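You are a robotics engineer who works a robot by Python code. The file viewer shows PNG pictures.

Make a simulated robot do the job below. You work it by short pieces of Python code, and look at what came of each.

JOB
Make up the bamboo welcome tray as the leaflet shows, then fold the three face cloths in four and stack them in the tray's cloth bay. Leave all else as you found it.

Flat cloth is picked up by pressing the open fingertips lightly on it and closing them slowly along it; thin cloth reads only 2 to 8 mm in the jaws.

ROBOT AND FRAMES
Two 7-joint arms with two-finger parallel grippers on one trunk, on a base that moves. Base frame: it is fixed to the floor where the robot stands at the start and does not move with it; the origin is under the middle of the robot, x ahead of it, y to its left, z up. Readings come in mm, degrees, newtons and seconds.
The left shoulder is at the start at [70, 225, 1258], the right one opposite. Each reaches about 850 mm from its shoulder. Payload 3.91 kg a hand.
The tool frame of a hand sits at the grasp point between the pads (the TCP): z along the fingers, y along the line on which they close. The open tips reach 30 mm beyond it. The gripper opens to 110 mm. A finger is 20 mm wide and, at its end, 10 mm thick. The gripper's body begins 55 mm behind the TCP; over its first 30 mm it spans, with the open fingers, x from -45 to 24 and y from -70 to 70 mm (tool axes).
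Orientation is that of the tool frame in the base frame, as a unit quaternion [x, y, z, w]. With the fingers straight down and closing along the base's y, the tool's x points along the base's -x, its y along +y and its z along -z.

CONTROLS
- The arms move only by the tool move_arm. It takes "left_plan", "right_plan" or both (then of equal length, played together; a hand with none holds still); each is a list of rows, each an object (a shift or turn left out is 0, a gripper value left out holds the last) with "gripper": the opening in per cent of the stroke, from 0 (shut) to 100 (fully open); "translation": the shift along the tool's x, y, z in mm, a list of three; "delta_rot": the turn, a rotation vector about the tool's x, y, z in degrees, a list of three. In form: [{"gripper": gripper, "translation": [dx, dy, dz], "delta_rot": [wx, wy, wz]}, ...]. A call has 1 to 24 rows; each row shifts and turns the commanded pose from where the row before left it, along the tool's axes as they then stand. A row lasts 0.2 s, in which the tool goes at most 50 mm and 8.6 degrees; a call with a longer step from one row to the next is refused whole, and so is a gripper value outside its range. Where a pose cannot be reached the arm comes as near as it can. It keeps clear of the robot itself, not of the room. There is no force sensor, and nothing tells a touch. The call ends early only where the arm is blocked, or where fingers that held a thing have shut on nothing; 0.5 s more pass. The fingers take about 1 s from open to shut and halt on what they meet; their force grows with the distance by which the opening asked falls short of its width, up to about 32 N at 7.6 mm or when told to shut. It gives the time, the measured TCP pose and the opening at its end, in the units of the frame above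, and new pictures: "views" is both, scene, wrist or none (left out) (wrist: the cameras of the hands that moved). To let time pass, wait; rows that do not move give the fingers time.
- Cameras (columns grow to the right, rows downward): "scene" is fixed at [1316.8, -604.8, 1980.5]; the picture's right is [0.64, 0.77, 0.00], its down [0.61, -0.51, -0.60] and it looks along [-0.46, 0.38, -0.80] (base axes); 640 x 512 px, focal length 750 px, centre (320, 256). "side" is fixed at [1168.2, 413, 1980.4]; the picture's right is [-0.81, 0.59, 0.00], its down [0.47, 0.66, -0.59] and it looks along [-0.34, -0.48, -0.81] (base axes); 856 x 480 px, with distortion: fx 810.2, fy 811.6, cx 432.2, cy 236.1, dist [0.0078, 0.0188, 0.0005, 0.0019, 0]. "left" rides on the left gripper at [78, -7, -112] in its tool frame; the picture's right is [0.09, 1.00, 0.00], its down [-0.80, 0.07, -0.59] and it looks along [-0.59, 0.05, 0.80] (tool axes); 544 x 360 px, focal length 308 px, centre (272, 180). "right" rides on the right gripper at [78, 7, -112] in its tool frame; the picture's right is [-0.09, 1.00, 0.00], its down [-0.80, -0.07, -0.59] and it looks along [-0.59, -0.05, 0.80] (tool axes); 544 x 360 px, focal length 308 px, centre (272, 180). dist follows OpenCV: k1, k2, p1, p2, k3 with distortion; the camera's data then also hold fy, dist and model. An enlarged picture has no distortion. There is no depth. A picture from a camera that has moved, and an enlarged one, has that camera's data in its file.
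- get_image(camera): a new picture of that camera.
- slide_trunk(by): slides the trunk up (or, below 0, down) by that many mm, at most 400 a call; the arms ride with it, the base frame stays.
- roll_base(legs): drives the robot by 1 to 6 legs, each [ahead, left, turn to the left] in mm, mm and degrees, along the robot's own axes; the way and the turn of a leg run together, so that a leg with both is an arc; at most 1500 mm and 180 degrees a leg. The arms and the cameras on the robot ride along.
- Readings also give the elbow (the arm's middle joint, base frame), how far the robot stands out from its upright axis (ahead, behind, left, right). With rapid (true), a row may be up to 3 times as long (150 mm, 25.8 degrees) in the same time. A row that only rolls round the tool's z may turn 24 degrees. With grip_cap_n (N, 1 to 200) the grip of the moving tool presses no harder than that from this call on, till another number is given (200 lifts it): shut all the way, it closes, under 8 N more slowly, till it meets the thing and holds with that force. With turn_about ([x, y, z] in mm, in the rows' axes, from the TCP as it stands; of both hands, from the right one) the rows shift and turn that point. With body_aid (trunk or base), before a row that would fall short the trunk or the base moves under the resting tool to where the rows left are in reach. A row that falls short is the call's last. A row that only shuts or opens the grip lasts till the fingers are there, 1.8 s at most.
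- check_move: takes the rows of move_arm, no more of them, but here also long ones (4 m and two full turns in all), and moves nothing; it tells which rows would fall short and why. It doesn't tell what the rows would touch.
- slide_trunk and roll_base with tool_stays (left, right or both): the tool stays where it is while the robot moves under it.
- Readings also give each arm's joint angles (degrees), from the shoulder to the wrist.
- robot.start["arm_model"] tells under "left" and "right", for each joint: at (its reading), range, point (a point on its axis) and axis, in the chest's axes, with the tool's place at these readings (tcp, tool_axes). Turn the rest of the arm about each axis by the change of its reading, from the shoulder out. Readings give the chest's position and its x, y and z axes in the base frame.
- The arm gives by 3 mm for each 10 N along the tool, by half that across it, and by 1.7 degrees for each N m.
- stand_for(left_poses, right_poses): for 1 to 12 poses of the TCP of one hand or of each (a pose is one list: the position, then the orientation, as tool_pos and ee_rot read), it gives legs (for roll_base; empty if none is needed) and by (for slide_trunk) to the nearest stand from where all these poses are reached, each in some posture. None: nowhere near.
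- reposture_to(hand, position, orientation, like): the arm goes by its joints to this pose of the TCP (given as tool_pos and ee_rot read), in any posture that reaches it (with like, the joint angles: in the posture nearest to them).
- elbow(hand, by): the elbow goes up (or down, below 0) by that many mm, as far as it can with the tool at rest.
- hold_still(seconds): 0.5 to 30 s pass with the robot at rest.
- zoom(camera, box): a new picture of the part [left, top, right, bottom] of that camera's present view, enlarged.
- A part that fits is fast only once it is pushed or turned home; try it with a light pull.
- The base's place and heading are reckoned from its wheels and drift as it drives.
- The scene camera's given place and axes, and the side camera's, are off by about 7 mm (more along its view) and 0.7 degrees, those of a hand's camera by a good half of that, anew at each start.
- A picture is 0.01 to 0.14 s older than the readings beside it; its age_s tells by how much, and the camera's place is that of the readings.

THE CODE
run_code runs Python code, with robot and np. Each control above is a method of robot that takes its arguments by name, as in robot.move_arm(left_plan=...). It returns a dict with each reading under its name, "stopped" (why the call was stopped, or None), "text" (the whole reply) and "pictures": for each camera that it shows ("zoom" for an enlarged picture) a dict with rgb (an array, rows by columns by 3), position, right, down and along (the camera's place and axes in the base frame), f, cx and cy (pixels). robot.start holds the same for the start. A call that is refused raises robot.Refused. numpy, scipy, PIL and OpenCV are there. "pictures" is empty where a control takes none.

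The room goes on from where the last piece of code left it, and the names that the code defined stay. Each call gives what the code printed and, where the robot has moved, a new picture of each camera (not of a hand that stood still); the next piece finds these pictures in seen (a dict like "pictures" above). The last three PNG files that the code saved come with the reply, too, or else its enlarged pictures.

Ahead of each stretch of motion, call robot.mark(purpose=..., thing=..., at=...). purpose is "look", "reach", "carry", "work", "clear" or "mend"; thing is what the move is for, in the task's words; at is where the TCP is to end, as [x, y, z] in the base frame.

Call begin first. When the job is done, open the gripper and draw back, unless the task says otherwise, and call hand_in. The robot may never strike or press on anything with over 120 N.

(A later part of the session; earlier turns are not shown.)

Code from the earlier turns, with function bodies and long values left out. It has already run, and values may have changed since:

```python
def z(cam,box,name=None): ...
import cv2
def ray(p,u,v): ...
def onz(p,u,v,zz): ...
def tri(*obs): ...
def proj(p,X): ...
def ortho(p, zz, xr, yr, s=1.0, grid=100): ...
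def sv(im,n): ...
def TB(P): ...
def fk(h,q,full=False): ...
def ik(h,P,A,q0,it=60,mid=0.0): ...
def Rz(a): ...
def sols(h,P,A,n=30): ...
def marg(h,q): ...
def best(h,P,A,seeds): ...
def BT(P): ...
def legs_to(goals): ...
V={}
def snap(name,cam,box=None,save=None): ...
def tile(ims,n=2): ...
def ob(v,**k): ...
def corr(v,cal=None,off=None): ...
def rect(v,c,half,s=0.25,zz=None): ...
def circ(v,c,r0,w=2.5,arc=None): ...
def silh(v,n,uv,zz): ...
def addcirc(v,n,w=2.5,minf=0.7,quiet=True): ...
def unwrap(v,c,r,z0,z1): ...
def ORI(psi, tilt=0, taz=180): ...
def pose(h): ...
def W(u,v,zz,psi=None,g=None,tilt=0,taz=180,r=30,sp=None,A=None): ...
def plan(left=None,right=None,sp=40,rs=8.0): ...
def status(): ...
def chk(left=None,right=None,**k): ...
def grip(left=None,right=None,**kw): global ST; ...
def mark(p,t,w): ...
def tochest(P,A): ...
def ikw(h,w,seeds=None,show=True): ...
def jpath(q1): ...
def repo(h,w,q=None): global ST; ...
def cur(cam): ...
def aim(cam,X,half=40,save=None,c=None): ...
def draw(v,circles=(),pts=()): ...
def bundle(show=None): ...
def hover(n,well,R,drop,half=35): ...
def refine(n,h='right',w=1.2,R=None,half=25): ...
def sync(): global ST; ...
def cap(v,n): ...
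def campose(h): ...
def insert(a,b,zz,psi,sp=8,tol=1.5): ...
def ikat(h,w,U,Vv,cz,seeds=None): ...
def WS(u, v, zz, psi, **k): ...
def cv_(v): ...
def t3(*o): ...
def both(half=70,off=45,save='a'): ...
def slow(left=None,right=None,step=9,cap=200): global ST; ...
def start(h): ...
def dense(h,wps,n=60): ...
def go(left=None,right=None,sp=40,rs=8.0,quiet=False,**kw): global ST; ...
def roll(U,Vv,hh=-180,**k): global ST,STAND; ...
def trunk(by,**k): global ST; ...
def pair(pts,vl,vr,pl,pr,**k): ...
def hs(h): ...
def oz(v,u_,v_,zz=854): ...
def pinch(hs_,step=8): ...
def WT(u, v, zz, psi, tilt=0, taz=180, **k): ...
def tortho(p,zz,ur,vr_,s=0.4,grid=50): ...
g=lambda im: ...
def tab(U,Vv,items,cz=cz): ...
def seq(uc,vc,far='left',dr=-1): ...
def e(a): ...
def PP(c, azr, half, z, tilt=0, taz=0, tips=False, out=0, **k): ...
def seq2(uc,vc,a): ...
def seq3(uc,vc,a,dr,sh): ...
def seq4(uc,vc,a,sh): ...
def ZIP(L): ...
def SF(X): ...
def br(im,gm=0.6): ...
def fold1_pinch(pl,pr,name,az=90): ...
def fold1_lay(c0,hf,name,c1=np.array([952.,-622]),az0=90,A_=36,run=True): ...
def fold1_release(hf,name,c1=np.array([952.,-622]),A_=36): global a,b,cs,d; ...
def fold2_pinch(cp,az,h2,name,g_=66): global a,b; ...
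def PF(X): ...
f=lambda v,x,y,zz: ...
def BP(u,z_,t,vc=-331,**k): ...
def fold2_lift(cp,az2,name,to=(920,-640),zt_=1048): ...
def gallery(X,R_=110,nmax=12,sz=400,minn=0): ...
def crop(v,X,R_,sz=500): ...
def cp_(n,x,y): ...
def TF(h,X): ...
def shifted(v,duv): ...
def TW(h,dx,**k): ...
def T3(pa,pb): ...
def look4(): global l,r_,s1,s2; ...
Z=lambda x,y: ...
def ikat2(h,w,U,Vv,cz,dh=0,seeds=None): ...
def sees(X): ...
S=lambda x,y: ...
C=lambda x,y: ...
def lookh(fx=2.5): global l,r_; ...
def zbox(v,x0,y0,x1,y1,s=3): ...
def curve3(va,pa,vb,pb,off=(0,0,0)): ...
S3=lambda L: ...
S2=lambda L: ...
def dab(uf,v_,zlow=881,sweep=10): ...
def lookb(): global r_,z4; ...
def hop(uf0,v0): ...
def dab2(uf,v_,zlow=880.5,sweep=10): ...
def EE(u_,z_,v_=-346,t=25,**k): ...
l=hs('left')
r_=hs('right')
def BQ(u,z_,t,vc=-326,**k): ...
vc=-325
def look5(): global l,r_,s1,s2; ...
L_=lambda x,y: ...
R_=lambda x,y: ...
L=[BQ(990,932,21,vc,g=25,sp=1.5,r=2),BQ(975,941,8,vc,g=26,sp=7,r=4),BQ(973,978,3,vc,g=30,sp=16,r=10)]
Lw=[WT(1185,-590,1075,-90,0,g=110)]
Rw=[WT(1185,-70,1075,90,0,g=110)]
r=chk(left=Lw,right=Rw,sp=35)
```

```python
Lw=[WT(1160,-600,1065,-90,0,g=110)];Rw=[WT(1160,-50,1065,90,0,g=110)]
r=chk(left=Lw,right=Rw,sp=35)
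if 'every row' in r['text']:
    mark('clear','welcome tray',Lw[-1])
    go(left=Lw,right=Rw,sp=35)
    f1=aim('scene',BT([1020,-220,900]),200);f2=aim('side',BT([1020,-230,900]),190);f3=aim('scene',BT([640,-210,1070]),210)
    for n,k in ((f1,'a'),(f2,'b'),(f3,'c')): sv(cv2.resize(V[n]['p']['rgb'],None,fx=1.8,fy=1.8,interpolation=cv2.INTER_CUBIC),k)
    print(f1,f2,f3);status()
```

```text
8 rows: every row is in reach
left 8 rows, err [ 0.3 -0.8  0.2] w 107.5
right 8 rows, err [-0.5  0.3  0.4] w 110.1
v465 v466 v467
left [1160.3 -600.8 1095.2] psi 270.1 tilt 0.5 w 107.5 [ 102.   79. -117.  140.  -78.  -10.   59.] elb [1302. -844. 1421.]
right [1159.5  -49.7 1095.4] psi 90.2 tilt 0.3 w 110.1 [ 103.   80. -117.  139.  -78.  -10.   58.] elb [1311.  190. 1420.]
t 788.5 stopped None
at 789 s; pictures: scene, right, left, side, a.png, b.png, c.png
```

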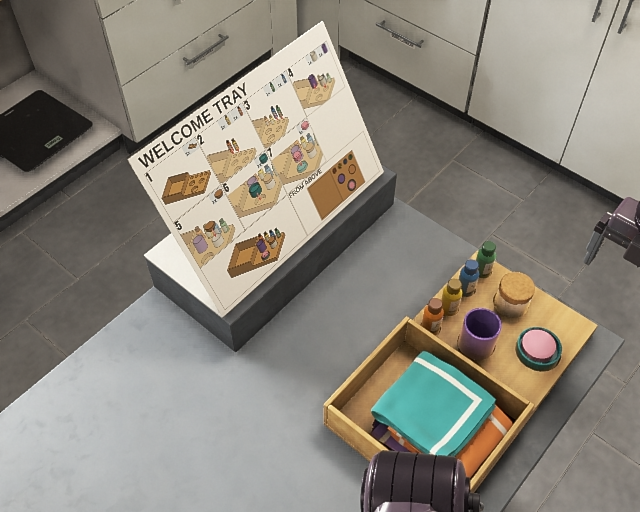

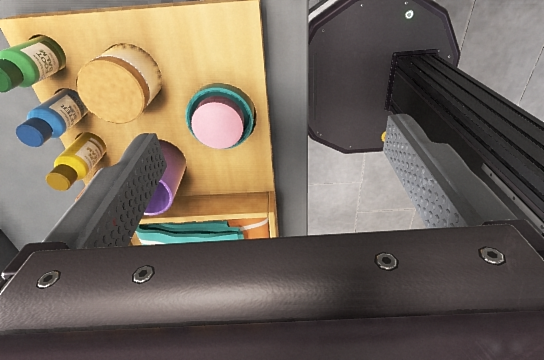

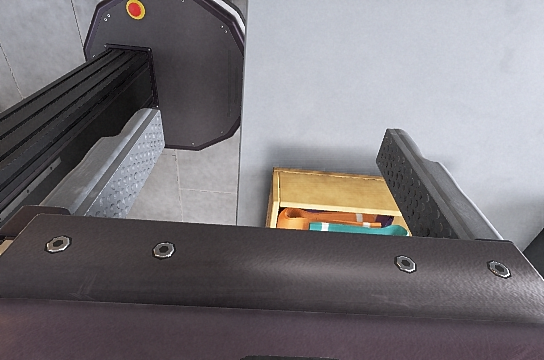

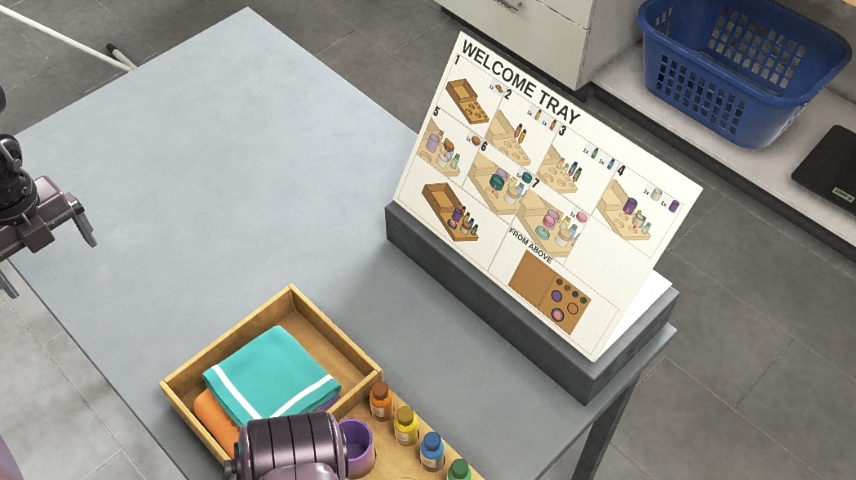

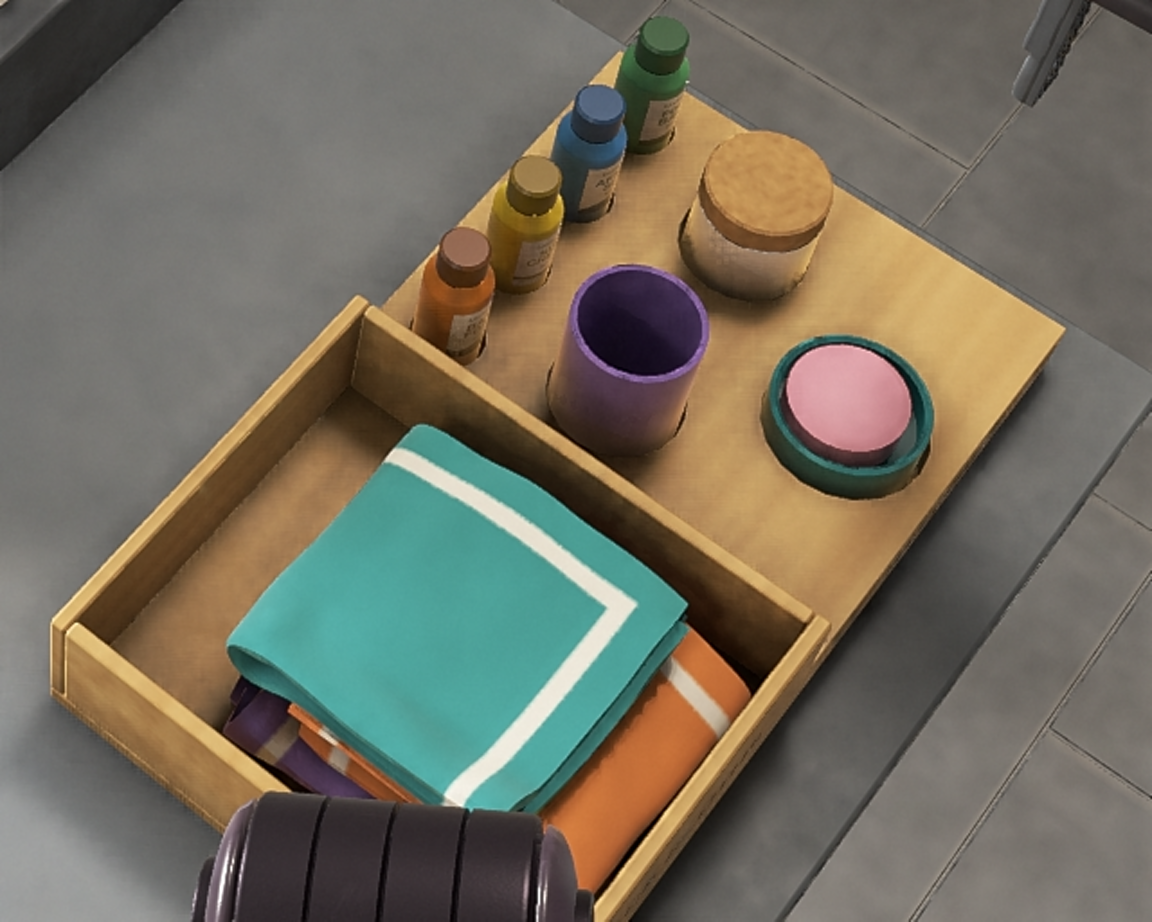

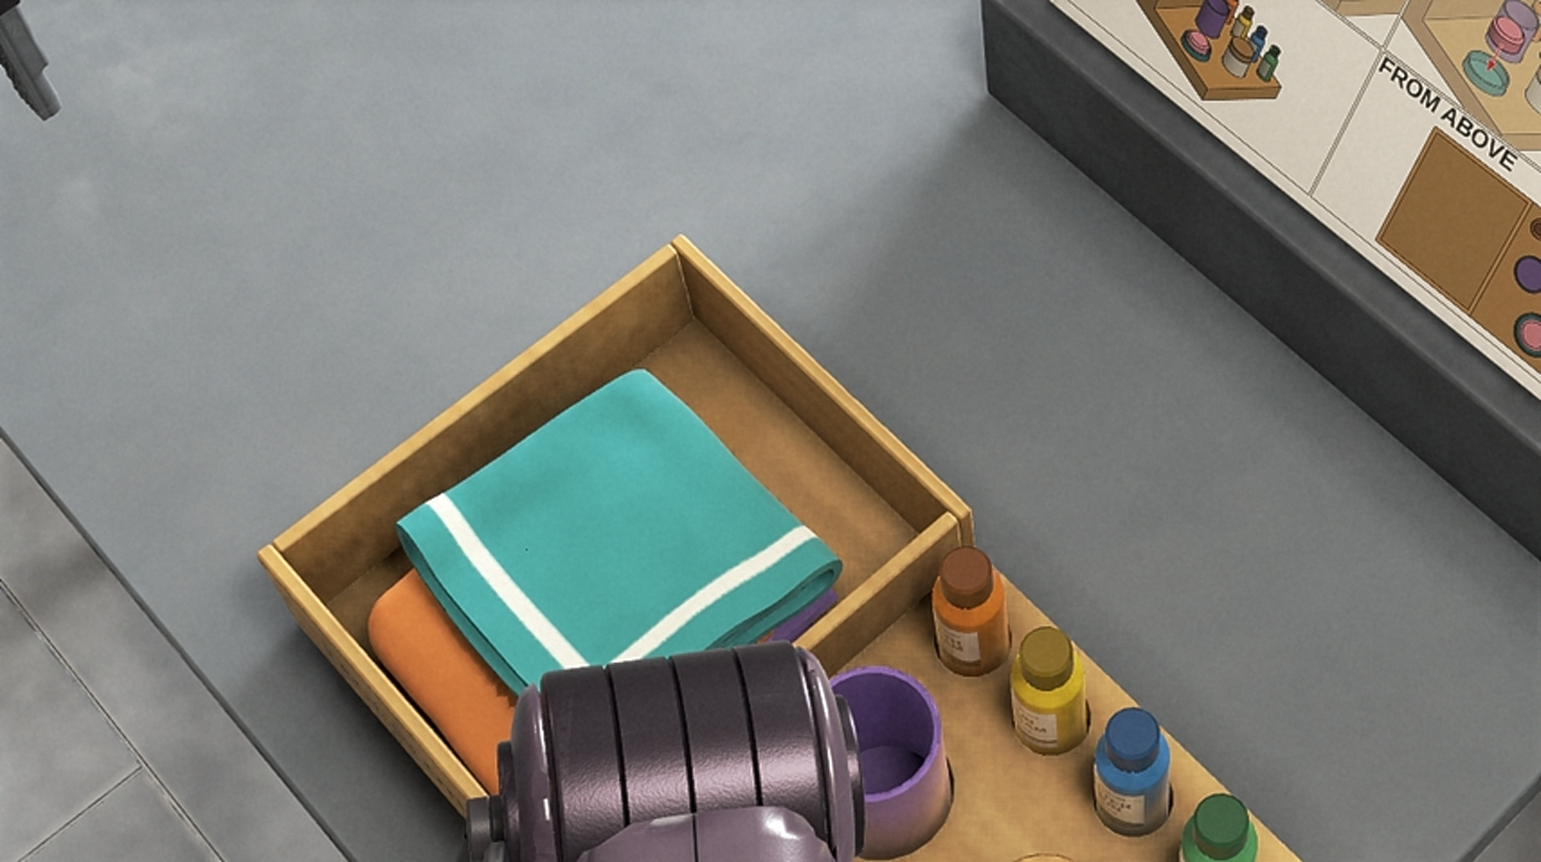

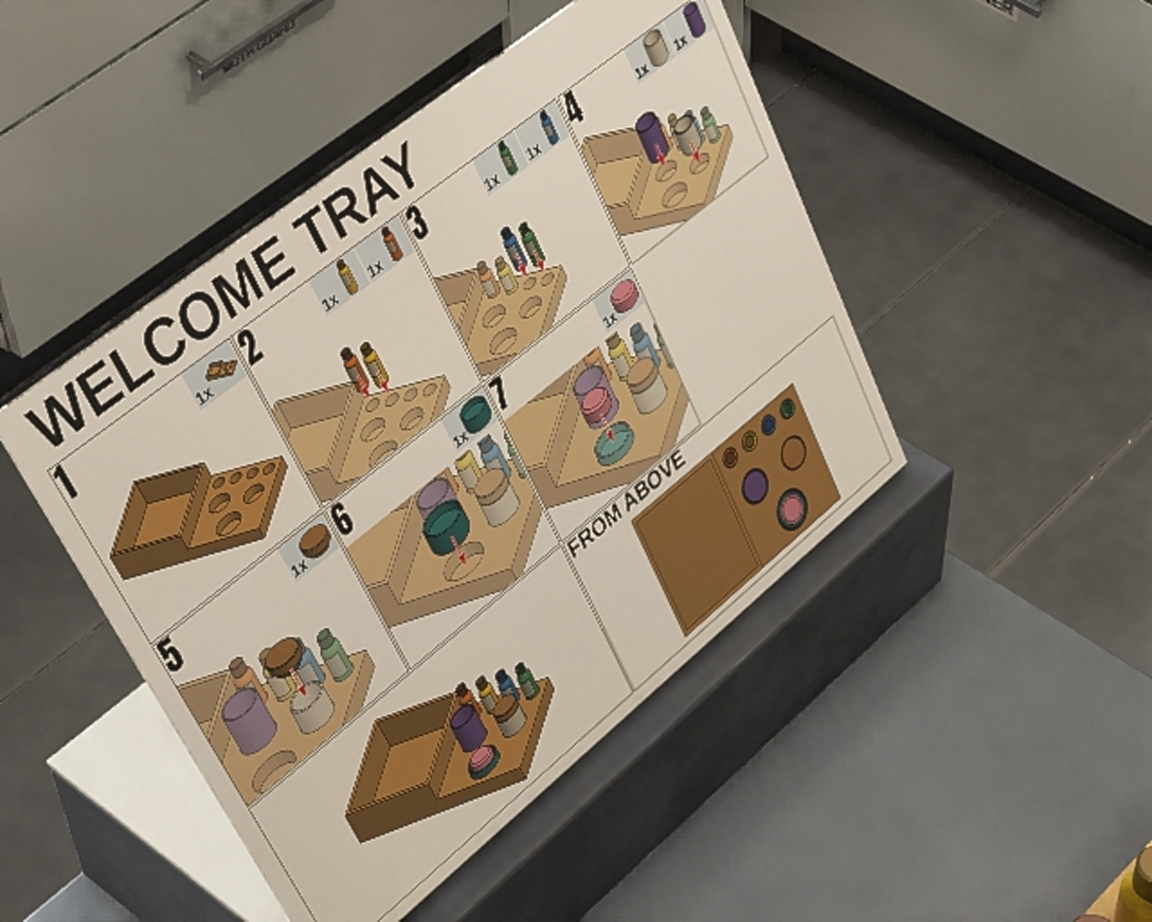

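Request:
hand_in()

```text
Handed in.
```

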